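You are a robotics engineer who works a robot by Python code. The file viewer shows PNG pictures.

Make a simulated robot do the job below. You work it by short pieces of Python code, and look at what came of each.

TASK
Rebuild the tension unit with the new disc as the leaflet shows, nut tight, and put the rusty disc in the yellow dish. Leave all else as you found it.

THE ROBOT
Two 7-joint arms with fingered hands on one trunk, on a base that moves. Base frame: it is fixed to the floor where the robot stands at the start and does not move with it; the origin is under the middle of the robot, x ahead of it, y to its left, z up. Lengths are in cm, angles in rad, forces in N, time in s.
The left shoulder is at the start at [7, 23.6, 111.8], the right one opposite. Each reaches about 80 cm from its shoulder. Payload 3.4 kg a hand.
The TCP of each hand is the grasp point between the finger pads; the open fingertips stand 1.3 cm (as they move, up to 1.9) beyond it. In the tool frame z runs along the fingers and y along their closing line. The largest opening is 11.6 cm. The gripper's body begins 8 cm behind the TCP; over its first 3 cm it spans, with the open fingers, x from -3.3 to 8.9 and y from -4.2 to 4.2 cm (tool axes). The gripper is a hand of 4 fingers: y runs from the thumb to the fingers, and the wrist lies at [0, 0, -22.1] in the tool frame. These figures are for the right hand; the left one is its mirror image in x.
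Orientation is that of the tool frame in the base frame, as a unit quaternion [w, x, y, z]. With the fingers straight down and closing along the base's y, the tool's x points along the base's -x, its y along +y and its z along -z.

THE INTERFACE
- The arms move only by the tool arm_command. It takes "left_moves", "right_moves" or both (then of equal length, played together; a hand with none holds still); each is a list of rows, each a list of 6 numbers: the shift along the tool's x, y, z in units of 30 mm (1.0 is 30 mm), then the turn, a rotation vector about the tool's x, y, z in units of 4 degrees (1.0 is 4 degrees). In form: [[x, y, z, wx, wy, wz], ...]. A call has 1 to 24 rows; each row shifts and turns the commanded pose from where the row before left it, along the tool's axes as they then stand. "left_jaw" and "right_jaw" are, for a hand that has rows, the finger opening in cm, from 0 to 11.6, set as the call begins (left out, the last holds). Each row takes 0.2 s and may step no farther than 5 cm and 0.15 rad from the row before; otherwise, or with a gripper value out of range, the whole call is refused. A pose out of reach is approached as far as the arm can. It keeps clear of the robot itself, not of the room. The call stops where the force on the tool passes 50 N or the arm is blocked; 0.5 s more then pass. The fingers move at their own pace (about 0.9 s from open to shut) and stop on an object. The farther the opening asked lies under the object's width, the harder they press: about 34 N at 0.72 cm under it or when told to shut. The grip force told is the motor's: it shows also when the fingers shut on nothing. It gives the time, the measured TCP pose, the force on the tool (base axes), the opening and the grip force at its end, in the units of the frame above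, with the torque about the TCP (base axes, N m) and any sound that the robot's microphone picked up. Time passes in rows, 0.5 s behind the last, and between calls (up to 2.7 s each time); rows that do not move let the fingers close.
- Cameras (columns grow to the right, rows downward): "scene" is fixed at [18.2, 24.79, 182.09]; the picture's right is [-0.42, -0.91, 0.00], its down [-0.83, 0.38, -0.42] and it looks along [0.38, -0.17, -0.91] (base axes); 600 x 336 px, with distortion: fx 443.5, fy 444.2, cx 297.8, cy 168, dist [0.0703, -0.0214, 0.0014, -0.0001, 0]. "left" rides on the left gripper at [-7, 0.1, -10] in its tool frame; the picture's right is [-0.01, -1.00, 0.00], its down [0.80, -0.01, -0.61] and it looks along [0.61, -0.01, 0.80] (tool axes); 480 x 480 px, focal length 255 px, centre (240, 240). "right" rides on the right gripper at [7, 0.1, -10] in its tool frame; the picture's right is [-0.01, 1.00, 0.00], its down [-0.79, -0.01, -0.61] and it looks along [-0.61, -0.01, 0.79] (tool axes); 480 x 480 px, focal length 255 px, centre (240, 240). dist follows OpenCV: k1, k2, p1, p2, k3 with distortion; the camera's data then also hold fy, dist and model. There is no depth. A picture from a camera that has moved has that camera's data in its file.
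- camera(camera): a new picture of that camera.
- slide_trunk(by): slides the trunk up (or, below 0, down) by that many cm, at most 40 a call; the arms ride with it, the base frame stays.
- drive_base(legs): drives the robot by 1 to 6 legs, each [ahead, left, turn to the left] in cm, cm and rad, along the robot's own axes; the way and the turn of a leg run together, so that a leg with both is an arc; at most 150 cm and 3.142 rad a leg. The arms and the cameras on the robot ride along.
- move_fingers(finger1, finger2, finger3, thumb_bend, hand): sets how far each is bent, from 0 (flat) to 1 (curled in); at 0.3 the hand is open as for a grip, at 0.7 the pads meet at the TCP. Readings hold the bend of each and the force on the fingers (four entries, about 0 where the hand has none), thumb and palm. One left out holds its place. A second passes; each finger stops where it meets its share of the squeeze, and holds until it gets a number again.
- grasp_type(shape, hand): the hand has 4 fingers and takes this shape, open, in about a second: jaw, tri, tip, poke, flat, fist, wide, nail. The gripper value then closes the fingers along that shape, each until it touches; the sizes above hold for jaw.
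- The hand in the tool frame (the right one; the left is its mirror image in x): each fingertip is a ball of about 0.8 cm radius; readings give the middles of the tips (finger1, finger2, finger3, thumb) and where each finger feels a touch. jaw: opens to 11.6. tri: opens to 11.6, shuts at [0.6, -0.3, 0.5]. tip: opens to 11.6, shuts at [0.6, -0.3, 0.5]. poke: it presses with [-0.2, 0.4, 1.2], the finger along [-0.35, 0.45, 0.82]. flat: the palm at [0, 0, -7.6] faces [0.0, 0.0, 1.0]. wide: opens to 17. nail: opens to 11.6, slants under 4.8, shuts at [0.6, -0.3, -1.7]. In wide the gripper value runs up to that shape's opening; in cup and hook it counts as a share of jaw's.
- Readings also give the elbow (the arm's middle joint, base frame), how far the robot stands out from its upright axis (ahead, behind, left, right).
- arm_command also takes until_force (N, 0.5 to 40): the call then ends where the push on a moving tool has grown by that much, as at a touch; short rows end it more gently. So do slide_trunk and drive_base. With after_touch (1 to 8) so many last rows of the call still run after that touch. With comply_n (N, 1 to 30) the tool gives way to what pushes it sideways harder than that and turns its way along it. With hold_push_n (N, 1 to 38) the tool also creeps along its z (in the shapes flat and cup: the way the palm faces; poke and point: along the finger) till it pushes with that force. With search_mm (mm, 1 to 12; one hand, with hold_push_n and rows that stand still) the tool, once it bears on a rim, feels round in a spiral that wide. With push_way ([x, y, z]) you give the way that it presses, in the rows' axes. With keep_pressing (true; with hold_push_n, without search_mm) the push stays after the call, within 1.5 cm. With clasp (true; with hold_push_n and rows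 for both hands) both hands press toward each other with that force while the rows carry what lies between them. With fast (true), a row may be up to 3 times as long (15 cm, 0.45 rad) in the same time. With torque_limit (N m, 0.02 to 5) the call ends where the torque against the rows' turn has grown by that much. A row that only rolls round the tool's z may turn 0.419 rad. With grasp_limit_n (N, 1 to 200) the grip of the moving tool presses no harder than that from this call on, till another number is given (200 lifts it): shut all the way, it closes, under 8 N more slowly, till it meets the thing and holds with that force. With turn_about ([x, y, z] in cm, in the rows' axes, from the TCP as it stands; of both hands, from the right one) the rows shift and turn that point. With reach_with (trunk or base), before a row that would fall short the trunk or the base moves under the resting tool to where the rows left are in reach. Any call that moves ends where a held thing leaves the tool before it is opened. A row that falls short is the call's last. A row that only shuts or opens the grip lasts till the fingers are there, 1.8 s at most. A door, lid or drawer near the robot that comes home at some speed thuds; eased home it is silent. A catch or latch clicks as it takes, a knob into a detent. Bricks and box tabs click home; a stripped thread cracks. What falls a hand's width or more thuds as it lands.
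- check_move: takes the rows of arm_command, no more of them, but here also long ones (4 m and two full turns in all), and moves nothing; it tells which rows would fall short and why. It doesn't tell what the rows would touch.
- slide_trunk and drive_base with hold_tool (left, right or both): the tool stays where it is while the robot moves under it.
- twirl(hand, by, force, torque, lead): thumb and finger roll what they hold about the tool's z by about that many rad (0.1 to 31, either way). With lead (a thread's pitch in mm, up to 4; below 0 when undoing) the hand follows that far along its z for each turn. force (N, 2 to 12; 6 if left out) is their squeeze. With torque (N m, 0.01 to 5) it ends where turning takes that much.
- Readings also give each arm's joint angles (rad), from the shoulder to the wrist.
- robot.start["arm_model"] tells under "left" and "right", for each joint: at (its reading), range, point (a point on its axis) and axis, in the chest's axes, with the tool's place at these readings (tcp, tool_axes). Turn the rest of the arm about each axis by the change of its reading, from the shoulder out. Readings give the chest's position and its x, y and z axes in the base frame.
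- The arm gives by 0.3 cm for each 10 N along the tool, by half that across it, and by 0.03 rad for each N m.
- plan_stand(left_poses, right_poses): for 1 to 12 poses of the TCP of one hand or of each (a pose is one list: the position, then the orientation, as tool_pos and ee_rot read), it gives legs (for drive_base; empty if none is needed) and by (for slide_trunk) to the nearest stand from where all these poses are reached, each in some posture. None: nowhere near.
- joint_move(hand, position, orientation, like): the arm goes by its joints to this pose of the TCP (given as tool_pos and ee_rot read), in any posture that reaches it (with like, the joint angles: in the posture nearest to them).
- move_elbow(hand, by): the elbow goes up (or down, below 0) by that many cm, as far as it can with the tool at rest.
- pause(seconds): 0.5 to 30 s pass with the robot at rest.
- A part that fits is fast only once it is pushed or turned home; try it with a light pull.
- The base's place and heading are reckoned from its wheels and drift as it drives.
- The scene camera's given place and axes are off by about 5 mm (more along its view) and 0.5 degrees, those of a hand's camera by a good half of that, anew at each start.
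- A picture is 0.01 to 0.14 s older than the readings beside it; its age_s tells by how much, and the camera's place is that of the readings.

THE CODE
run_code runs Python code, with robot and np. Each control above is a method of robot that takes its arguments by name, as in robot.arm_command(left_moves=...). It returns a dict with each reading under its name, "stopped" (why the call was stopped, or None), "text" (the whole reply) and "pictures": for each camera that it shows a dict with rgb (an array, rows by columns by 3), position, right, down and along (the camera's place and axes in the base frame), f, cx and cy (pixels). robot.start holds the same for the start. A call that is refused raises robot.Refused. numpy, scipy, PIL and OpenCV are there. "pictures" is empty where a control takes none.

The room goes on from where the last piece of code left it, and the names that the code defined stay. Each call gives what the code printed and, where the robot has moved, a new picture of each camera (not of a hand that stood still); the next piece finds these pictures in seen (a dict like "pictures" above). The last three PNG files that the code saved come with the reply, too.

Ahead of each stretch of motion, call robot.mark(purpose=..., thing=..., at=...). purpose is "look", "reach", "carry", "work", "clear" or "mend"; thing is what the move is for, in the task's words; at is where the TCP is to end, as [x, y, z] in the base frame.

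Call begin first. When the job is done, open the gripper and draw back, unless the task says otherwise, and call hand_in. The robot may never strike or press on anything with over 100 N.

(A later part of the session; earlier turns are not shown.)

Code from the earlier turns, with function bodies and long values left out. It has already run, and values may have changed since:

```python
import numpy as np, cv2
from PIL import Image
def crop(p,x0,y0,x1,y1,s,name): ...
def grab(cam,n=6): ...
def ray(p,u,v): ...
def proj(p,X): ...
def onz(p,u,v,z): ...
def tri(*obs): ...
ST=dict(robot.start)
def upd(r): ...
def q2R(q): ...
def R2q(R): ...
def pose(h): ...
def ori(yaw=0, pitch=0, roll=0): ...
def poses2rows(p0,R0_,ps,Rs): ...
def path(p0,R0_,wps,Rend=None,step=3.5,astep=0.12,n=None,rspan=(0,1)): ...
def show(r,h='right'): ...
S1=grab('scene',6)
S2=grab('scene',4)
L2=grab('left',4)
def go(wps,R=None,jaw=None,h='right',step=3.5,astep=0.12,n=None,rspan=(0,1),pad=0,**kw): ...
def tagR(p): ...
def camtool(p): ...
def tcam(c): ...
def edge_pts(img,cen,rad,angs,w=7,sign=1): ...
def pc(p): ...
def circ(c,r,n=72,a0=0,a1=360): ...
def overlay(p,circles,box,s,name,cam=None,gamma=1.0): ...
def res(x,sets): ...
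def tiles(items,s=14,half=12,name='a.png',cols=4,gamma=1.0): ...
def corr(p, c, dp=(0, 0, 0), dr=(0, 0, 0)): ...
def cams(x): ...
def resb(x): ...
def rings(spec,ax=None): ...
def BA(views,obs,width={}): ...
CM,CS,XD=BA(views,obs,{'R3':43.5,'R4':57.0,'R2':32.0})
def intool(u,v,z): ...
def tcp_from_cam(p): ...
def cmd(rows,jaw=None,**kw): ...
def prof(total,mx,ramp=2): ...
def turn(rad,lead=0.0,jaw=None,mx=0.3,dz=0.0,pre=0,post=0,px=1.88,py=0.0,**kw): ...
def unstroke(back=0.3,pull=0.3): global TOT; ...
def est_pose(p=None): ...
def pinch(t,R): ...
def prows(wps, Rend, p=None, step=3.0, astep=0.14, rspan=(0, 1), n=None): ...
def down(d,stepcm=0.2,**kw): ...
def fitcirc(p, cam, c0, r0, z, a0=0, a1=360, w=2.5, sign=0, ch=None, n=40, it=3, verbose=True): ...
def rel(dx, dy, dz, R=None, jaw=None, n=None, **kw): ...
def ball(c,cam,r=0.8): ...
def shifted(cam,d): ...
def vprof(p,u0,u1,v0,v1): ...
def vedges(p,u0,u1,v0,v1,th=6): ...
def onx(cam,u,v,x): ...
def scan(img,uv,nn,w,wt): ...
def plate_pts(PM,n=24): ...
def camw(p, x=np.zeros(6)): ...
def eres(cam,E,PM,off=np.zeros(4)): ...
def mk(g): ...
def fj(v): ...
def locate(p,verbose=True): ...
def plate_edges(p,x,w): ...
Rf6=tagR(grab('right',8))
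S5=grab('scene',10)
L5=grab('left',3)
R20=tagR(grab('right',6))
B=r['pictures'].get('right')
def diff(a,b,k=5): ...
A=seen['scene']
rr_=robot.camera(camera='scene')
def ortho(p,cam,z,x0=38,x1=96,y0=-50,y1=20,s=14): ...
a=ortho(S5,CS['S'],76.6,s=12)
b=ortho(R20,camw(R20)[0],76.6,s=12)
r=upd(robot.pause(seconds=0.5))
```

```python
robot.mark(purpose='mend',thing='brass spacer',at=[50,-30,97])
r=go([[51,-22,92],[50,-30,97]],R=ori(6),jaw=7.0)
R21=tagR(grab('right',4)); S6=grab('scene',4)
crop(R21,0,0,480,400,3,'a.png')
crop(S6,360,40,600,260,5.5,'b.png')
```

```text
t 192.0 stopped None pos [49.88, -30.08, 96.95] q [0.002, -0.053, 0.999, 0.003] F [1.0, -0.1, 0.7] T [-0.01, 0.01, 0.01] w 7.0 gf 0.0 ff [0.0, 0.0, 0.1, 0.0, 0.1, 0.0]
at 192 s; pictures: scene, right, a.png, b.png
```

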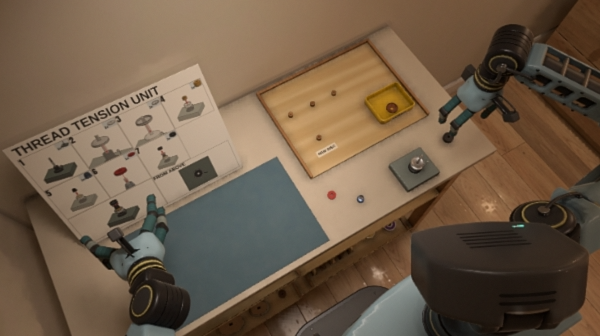

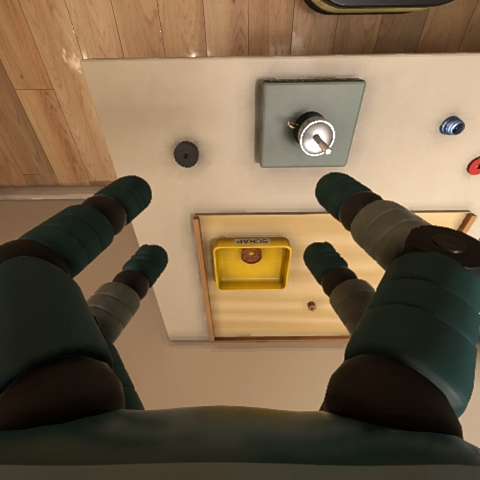

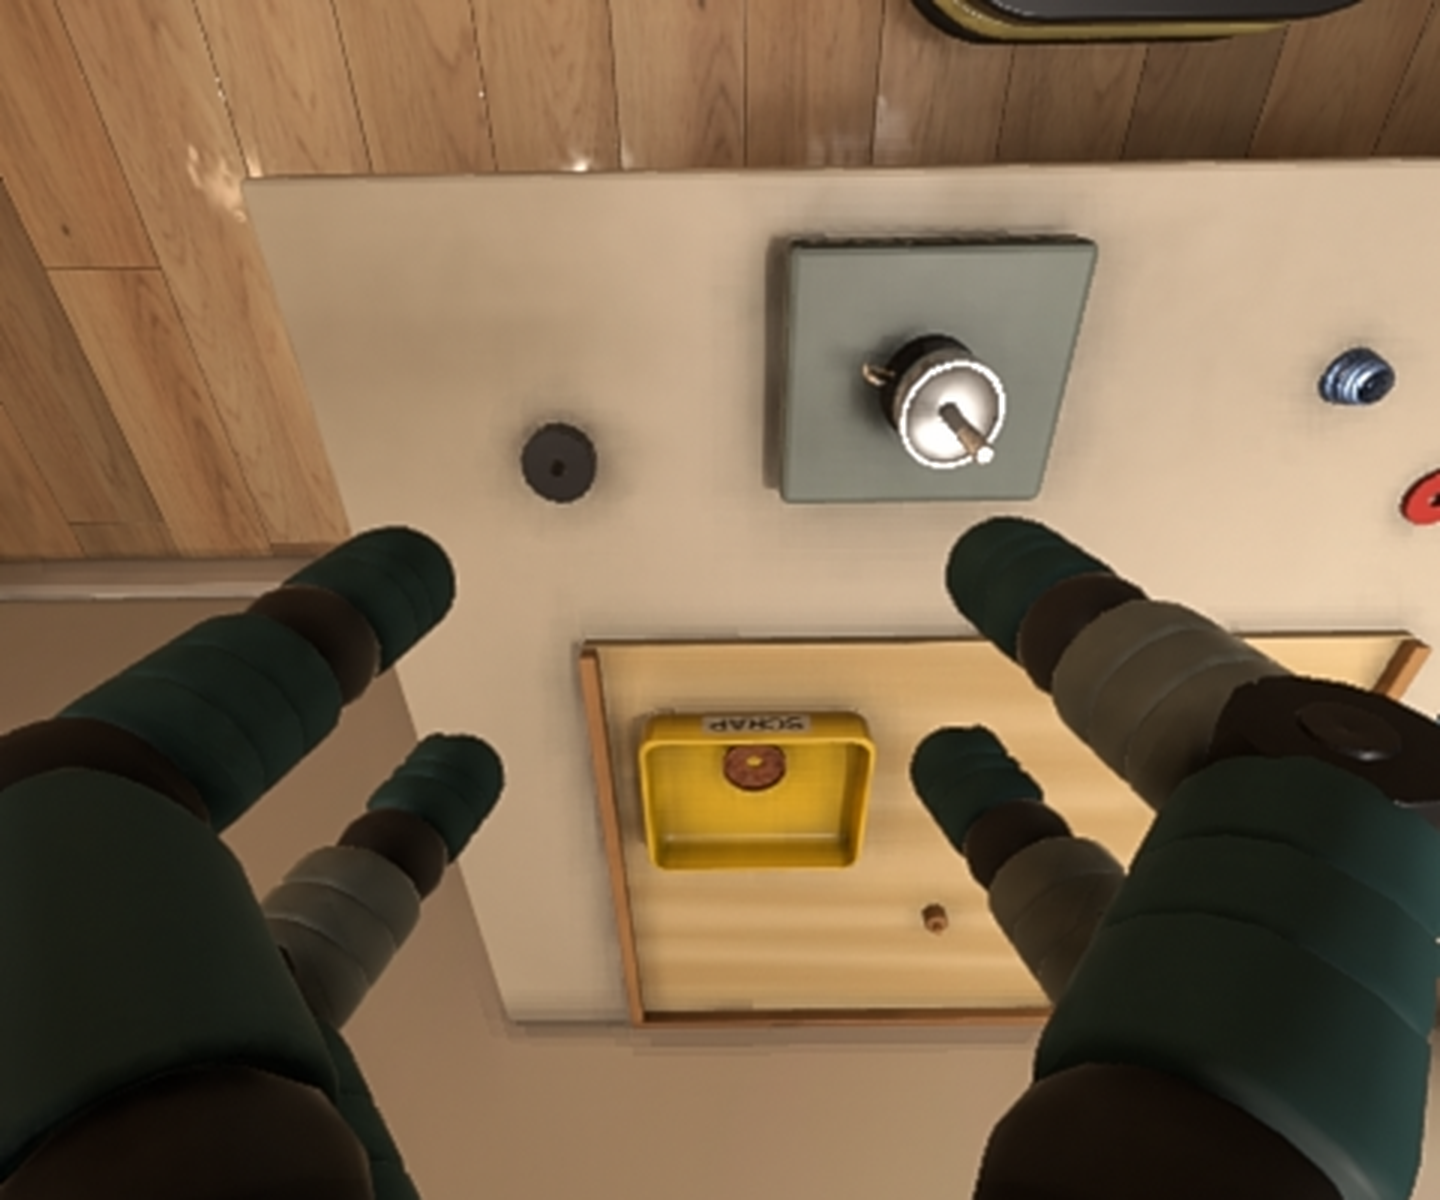

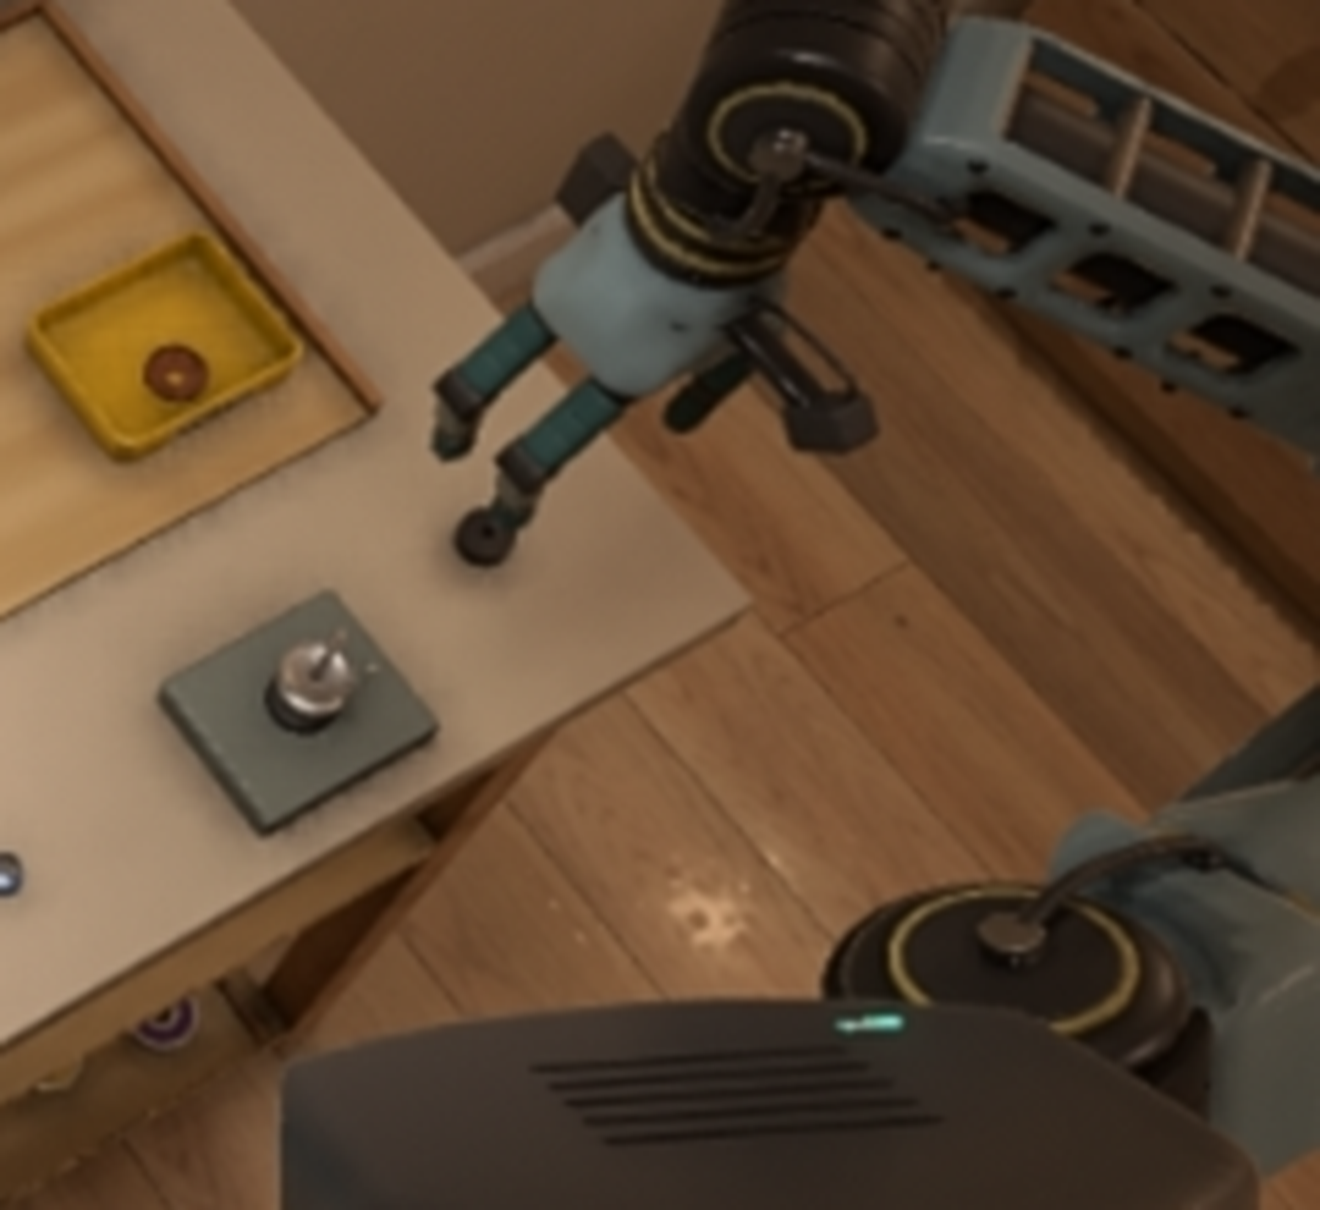

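```python
S6=grab('scene',10); L5=grab('left',4)
crop(S6,0,150,400,336,3.6,'a.png')
crop(L5,0,0,480,480,2.4,'b.png')
Image.fromarray(np.vstack([cv2.resize(diff(S6,S2,8),None,fx=2.3,fy=2.3),cv2.resize(diff(S6,S1,8),None,fx=2.3,fy=2.3)])).save('c.png')
```

```text
at 192 s; pictures: a.png, b.png, c.png
```

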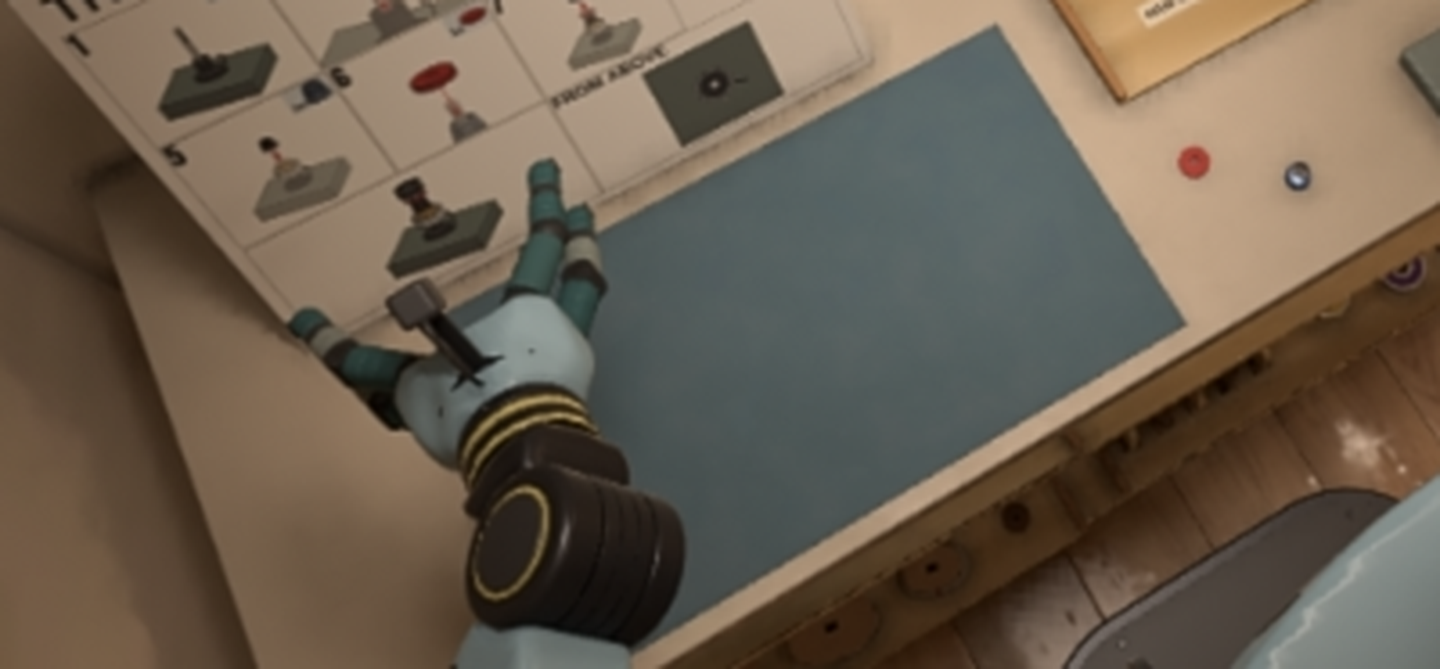

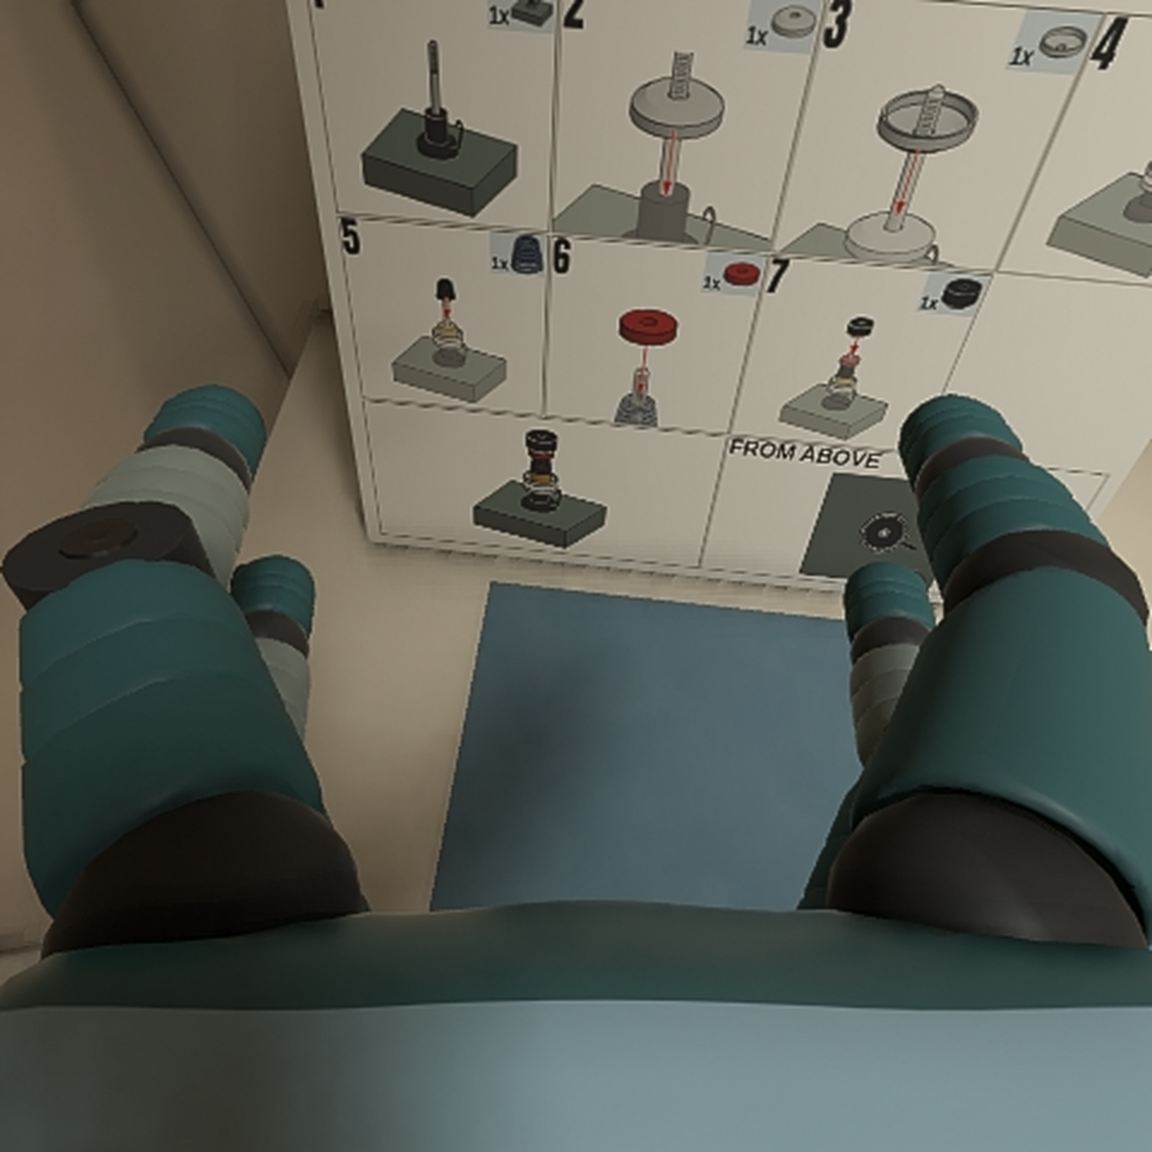

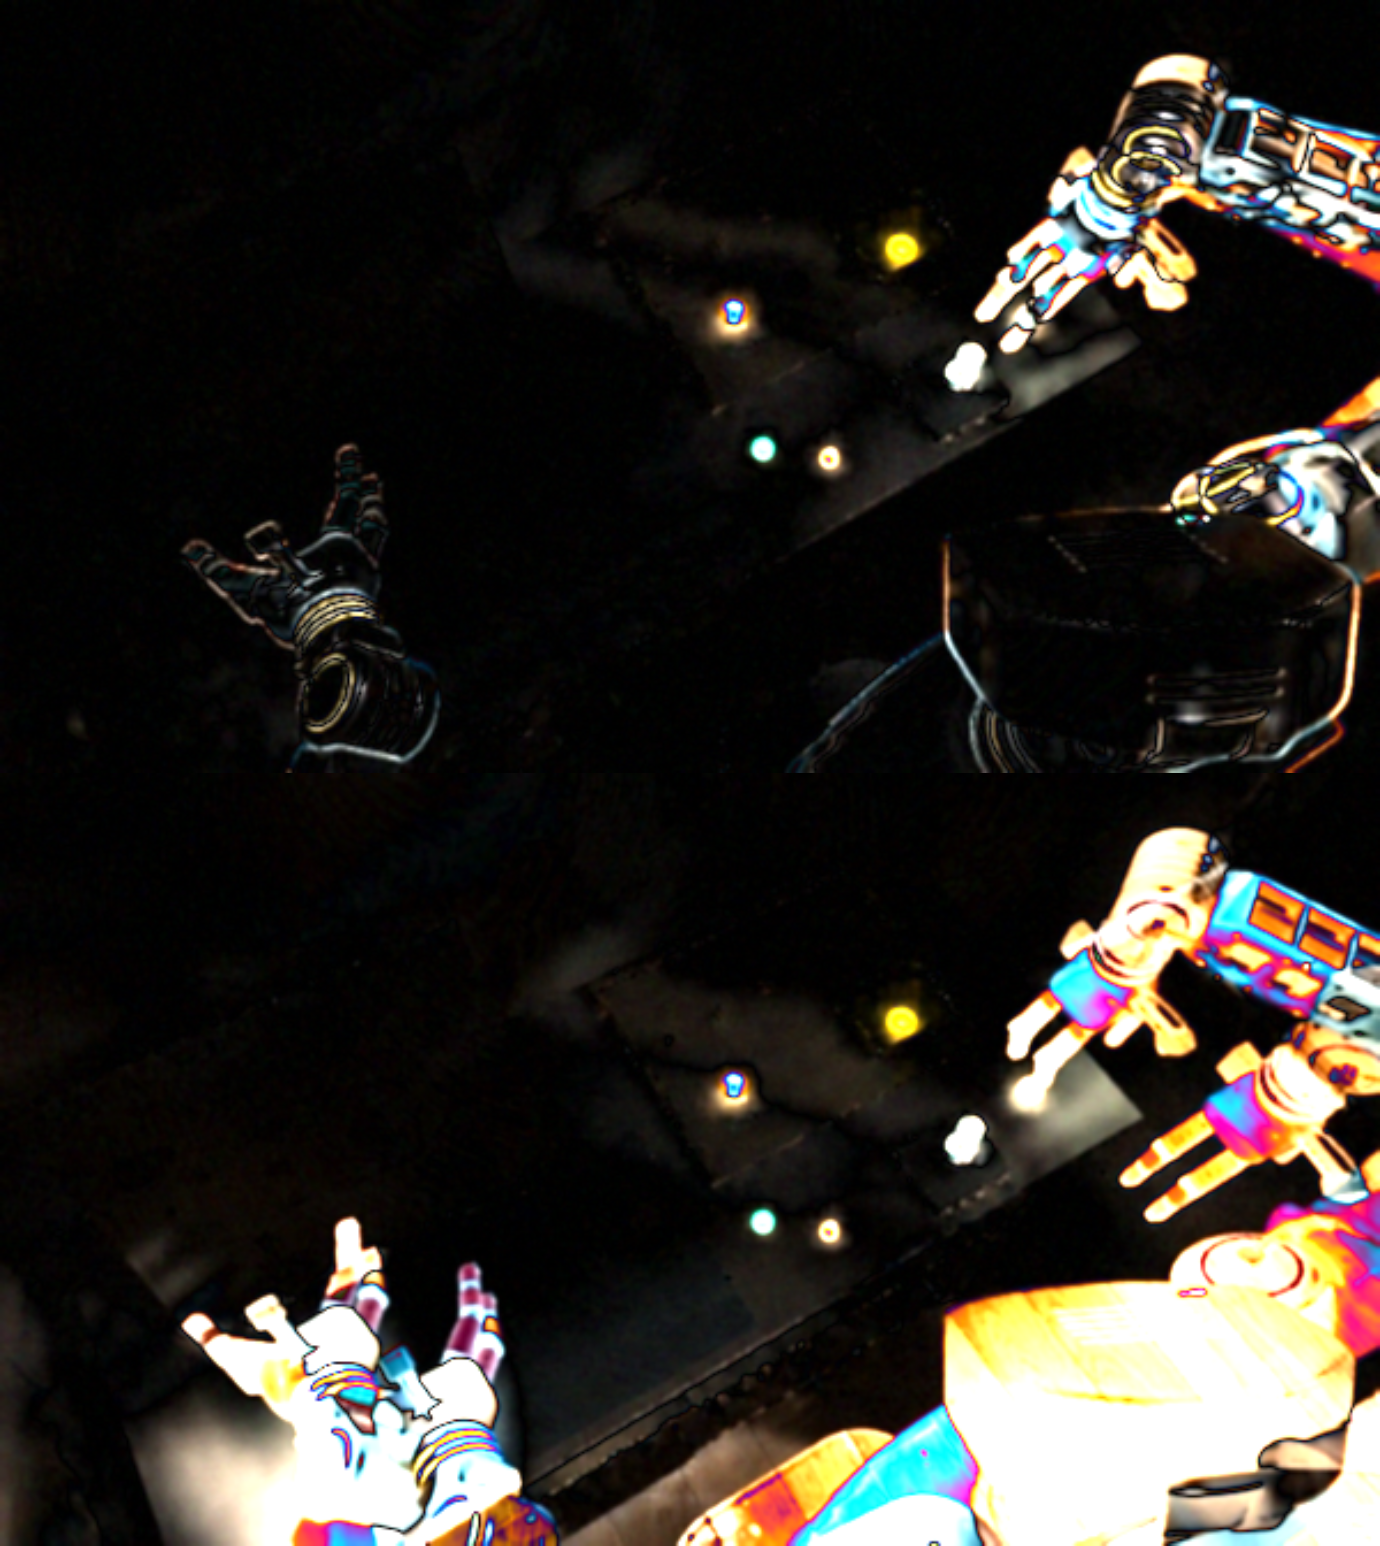

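```python
pr,Rr=pose('right'); pl_,Rl=pose('left')
rowsR=path(pr,Rr,[[36,-50,99]],ori(165),n=24)
rowsL=path(pl_,Rl,[[46,47,100]],ori(6),n=24)
print(np.radians(np.linalg.norm(np.array(rowsR)[:,3:],axis=1).max()*4))
print(robot.check_move(right_moves=rowsR,left_moves=rowsL)['text'])
robot.mark(purpose='mend',thing='brass spacer',at=[36,-50,99])
r=upd(robot.arm_command(right_moves=rowsR,left_moves=rowsL,right_jaw=11.3)); show(r); show(r,'left')
R22=tagR(grab('right',6)); L6=grab('left',6)
crop(R22,0,0,480,400,3.2,'a.png'); crop(L6,0,0,480,400,3.2,'b.png')
```

```text
0.1483002976180742
every row is in reach
left fingertips at the last pose, as now bent (base frame): [[47.1, 53.6, 99.4], [43.3, 53.2, 99.4], [44.7, 40.1, 99.4], [48.5, 40.5, 99.4]]
right fingertips at the last pose, as now bent (base frame): [[36.6, -54.5, 98.9], [32.9, -53.5, 98.9], [35.2, -45.2, 98.8], [38.7, -46.2, 98.8]]
t 197.3 stopped None pos [35.83, -49.87, 99.07] q [0.003, 0.991, -0.132, -0.001] F [0.0, -0.6, 0.3] T [-0.01, 0.02, -0.01] w 11.29 gf 0.0 ff [0.0, 0.1, 0.0, 0.0, 0.0, 0.0]
t 197.3 stopped None pos [45.9, 46.86, 100.04] q [-0.001, -0.052, 0.999, -0.002] F [0.4, 0.0, 0.6] T [0.01, 0.01, 0.03] w 11.61 gf 0.0 ff [0.0, 0.1, 0.0, 0.0, 0.1, 0.0]
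at 197 s; pictures: scene, right, left, a.png, b.png
```

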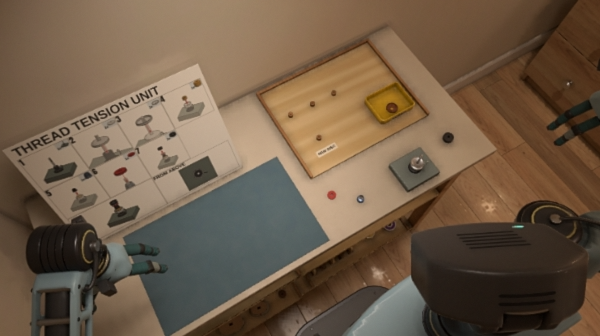

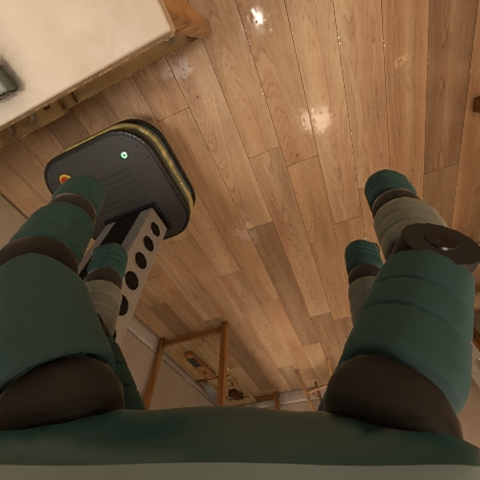

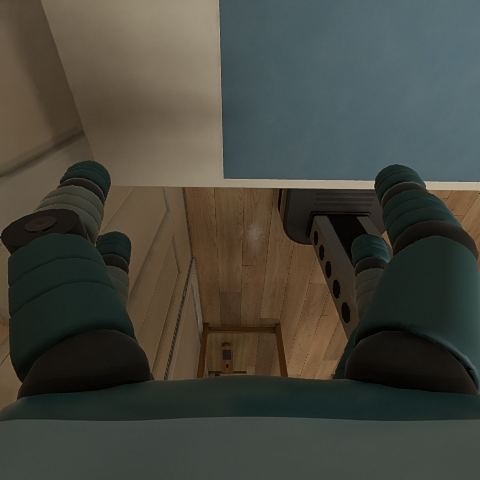

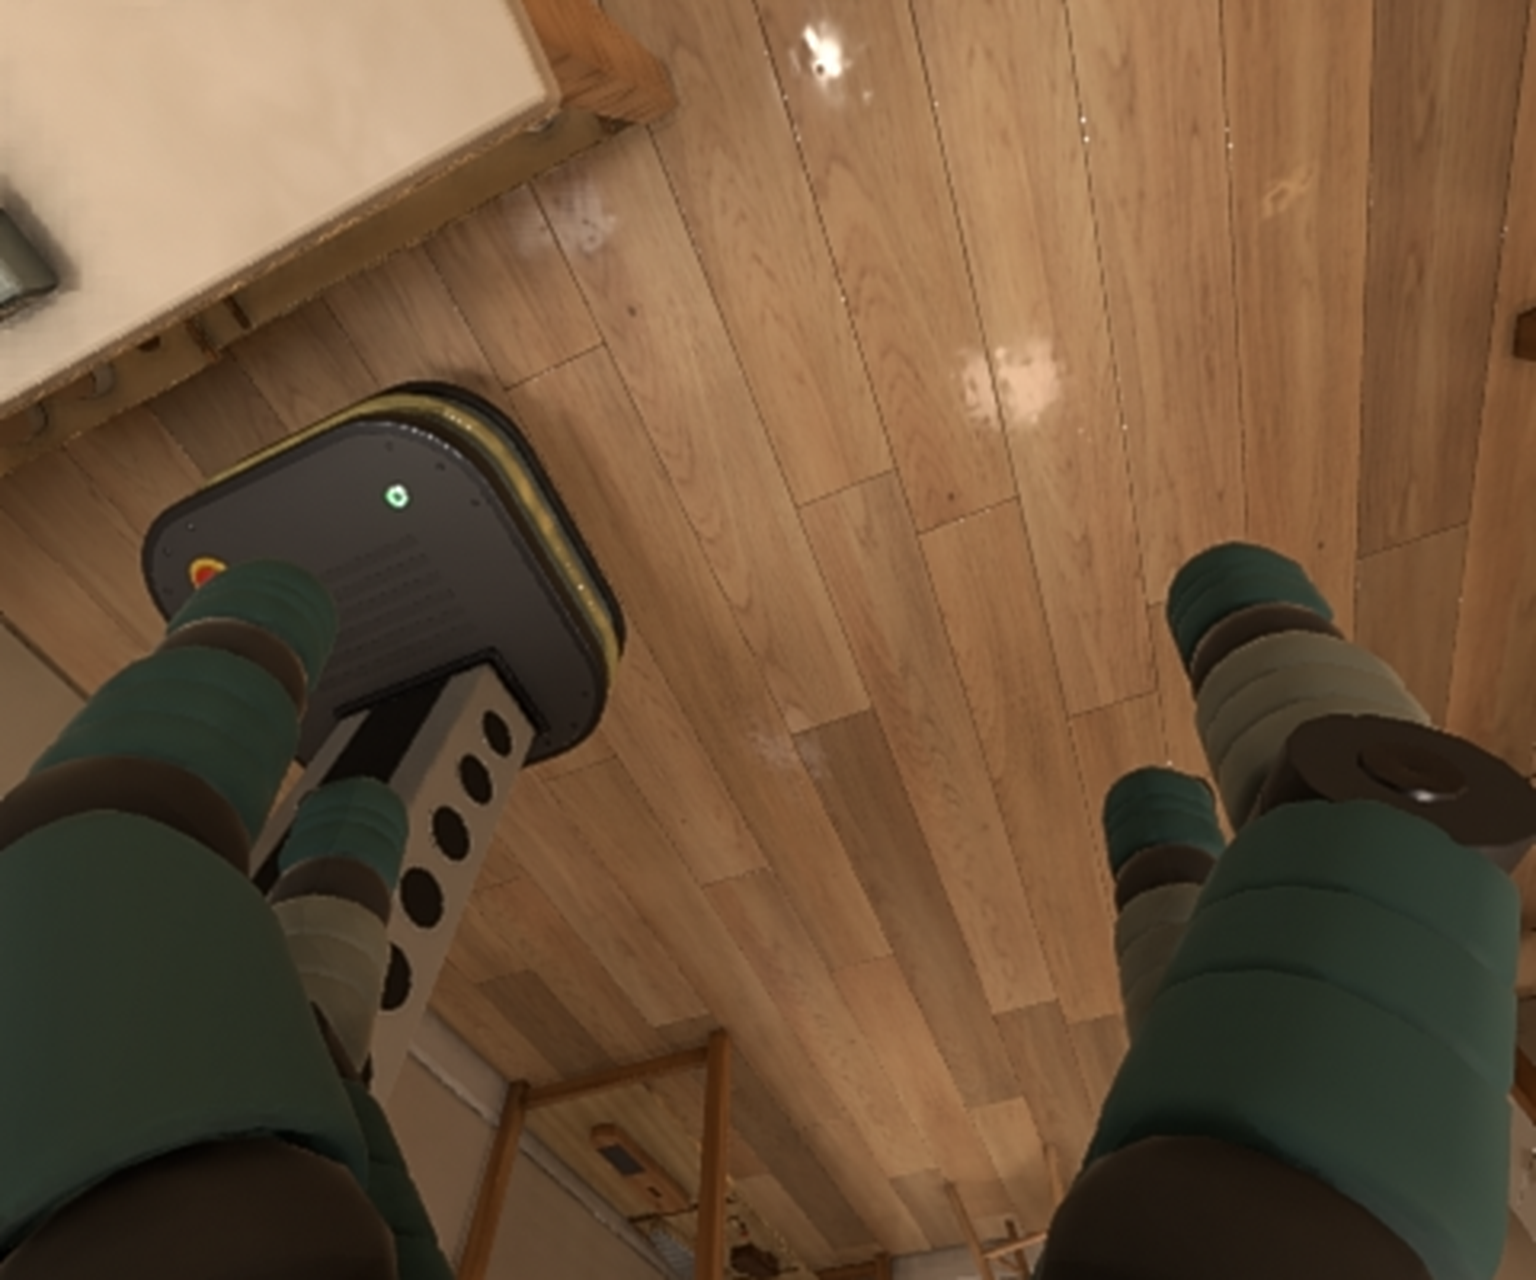

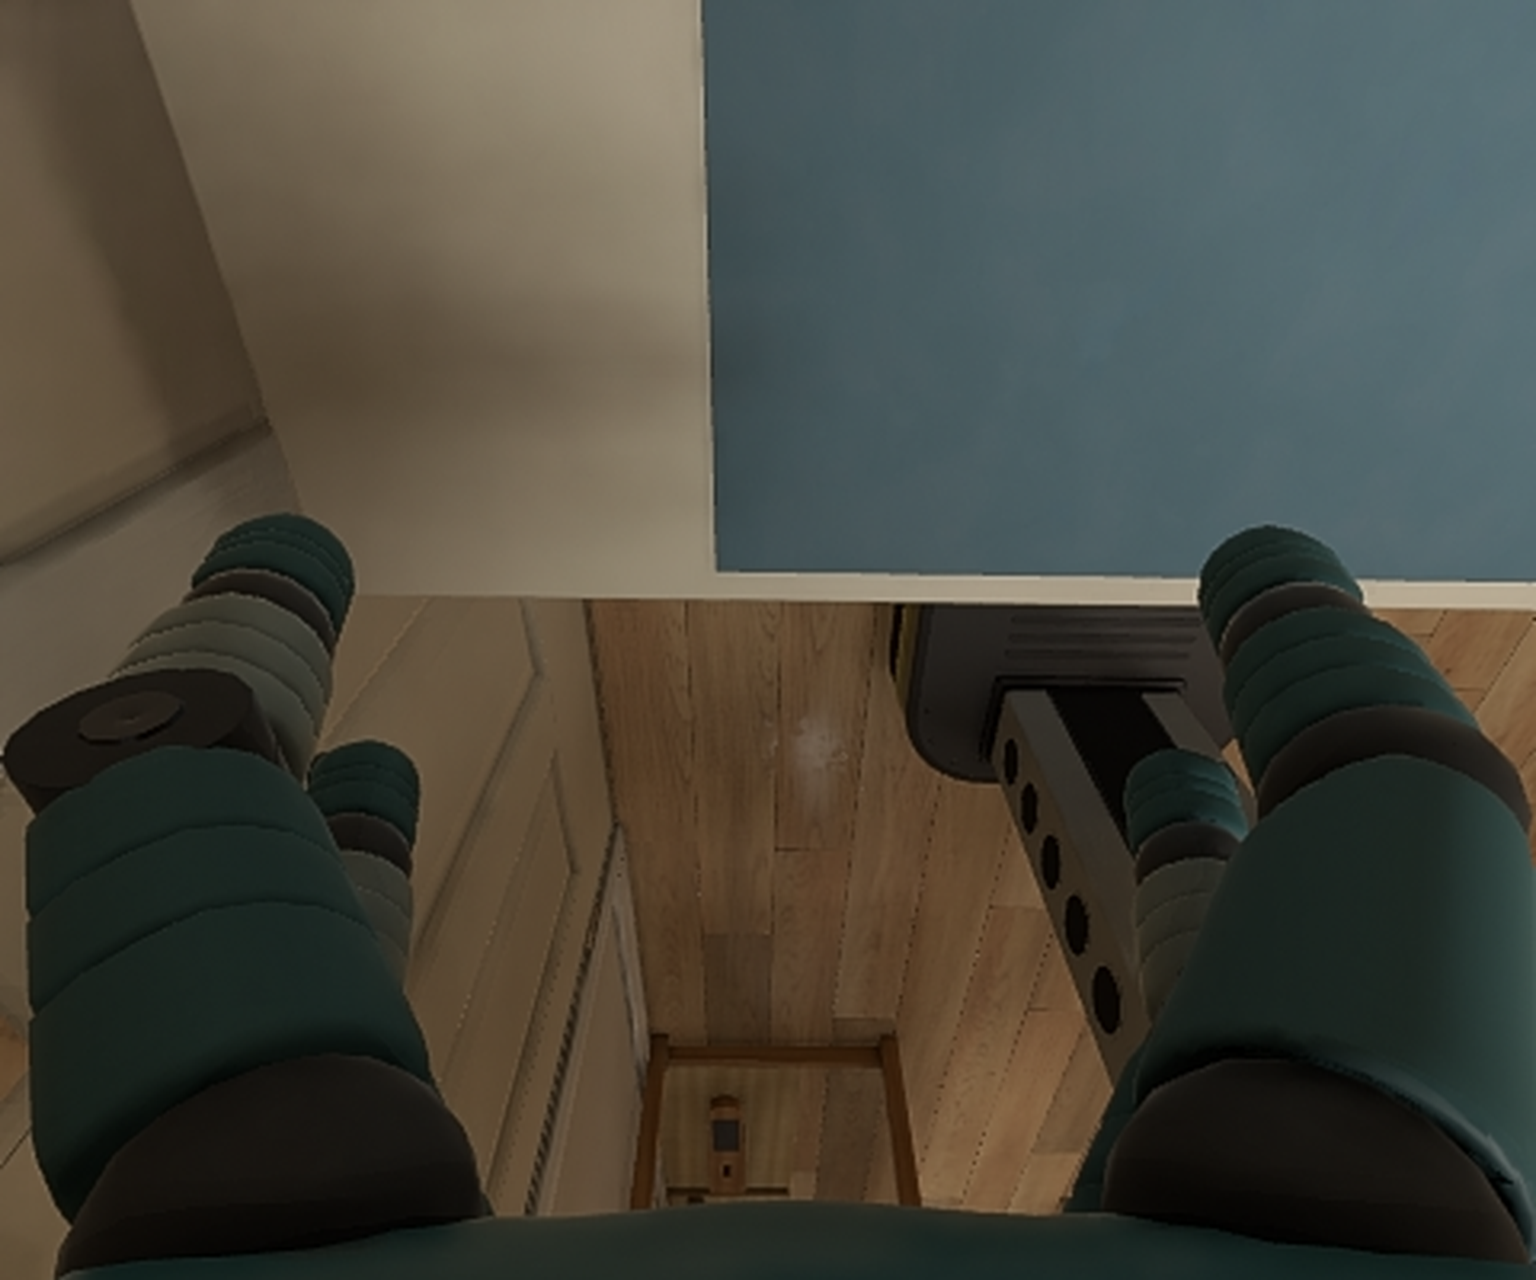

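```python
import inspect
S7=grab('scene',6); R23=grab('right',4); L7=grab('left',4)
from PIL import Image
Image.fromarray(np.uint8(np.clip(S7['rgb'],0,255))).resize((1800,1008),Image.LANCZOS).save('s7.png')
Image.fromarray(np.uint8(np.clip(R23['rgb'],0,255))).resize((1200,1200),Image.LANCZOS).save('r23.png')
Image.fromarray(np.uint8(np.clip(L7['rgb'],0,255))).resize((1200,1200),Image.LANCZOS).save('l7.png')
print(ST.keys() if isinstance(ST,dict) else type(ST))
```

```text
dict_keys(['stopped', 'text', 'clock', 'left_tool_pos', 'left_ee_rot', 'left_wrist_force', 'left_wrist_torque', 'left_grip_width', 'left_grip_force', 'left_shape', 'left_bend', 'left_finger forces', 'left_fingertips', 'left_joint angles', 'left_elbow', 'right_tool_pos', 'right_ee_rot', 'right_wrist_force', 'right_wrist_torque', 'right_grip_width', 'right_grip_force', 'right_shape', 'right_bend', 'right_finger forces', 'right_fingertips', 'right_joint angles', 'right_elbow', 'trunk travel left (down, up)', 'robot x, y, heading', 'stands out', 'chest position', 'chest axes', 'pictures', 'arm_model', "left joints allow a turn about the tool's z of", "right joints allow a turn about the tool's z of", 'left_mean force', 'right_mean force', 'right_touch', 'stopped in row 6 (right hand)', 'stopped in row 7 (right hand)', 'stopped in row 8 (right hand)', 'stopped in row 10 (right hand)', 'stopped in row 12 (right hand)'])
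at 197 s; pictures: s7.png, r23.png, l7.png
```

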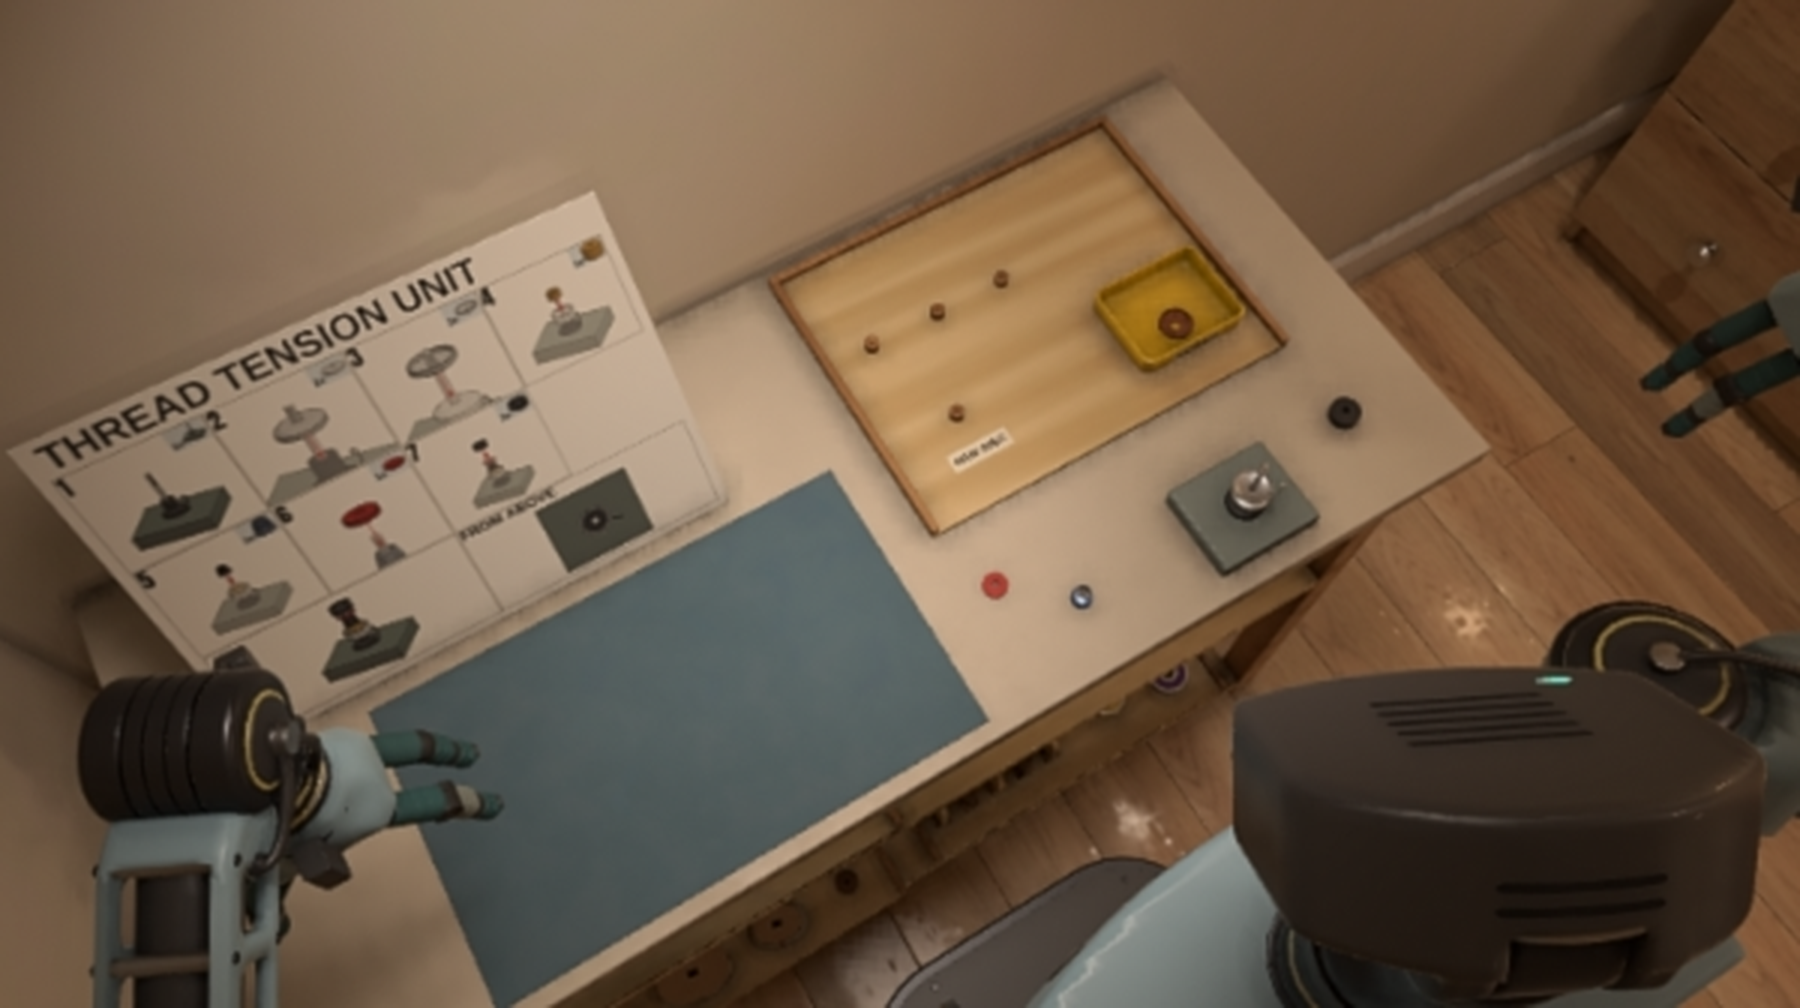

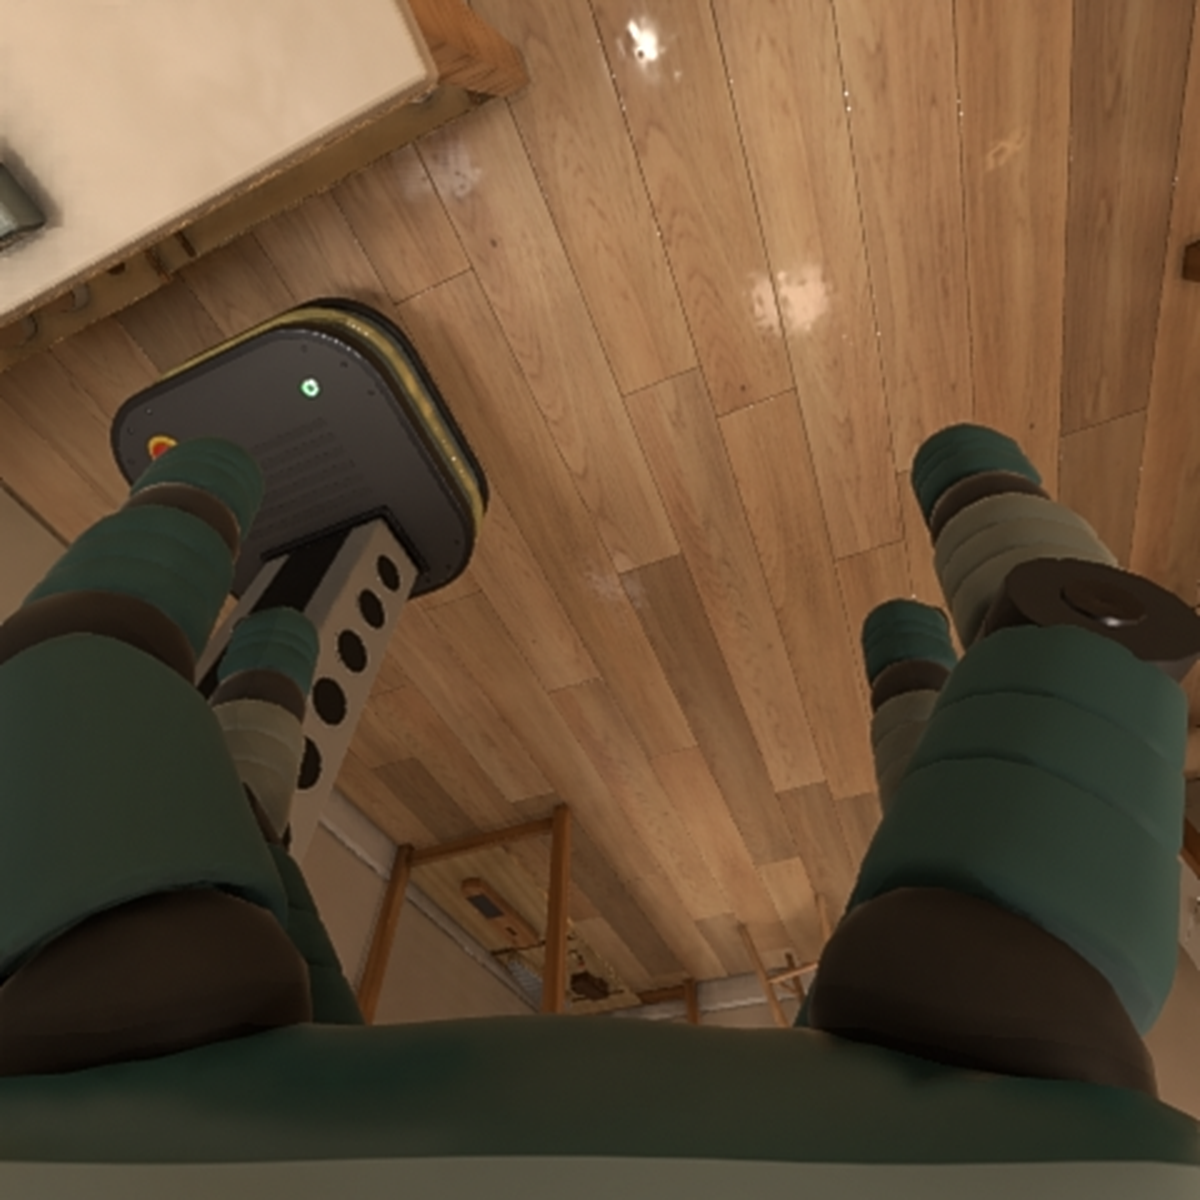

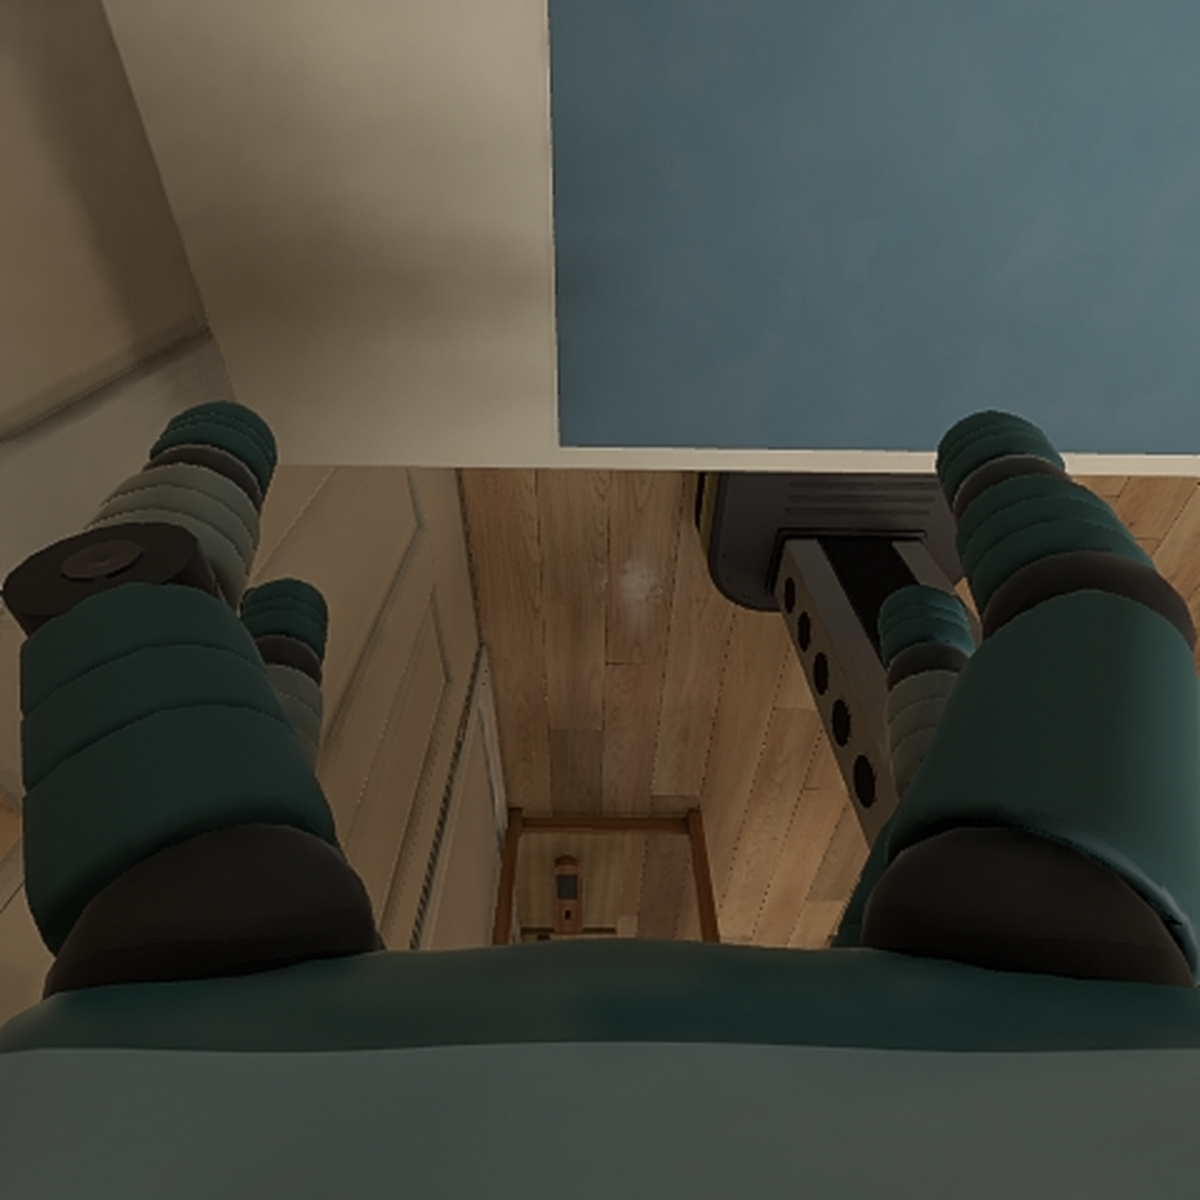

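```python
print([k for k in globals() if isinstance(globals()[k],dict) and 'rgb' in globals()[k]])
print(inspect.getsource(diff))
S7=grab('scene',16)
def side(ps,box,s,name,gamma=0.7):
    ims=[]
    for p in ps:
        x0,y0,x1,y1=box
        im=(255*(p['rgb'][y0:y1,x0:x1]/255.)**gamma).astype(np.uint8)
        ims.append(cv2.resize(im,None,fx=s,fy=s,interpolation=cv2.INTER_CUBIC))
    Image.fromarray(np.vstack(ims)).save(name)
side([S1,S7],(190,180,470,336),5.5,'a.png')
```

```text
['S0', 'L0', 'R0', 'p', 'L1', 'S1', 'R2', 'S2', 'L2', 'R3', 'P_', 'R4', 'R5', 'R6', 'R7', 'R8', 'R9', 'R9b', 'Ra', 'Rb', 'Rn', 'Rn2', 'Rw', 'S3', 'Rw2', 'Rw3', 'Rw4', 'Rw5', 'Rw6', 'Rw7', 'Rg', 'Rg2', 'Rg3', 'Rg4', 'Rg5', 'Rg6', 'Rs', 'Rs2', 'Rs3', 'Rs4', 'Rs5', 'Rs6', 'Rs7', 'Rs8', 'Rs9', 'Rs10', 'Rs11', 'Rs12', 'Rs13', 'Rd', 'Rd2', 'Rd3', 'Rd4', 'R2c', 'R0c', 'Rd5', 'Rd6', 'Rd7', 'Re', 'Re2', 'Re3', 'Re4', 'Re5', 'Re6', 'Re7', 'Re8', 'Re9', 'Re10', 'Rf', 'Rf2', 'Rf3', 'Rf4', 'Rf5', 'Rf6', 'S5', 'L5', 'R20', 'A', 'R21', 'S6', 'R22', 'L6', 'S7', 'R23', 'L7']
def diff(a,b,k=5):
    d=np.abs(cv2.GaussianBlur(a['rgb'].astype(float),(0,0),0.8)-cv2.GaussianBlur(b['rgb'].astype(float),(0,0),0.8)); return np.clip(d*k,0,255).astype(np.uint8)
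at 197 s; pictures: a.png
```

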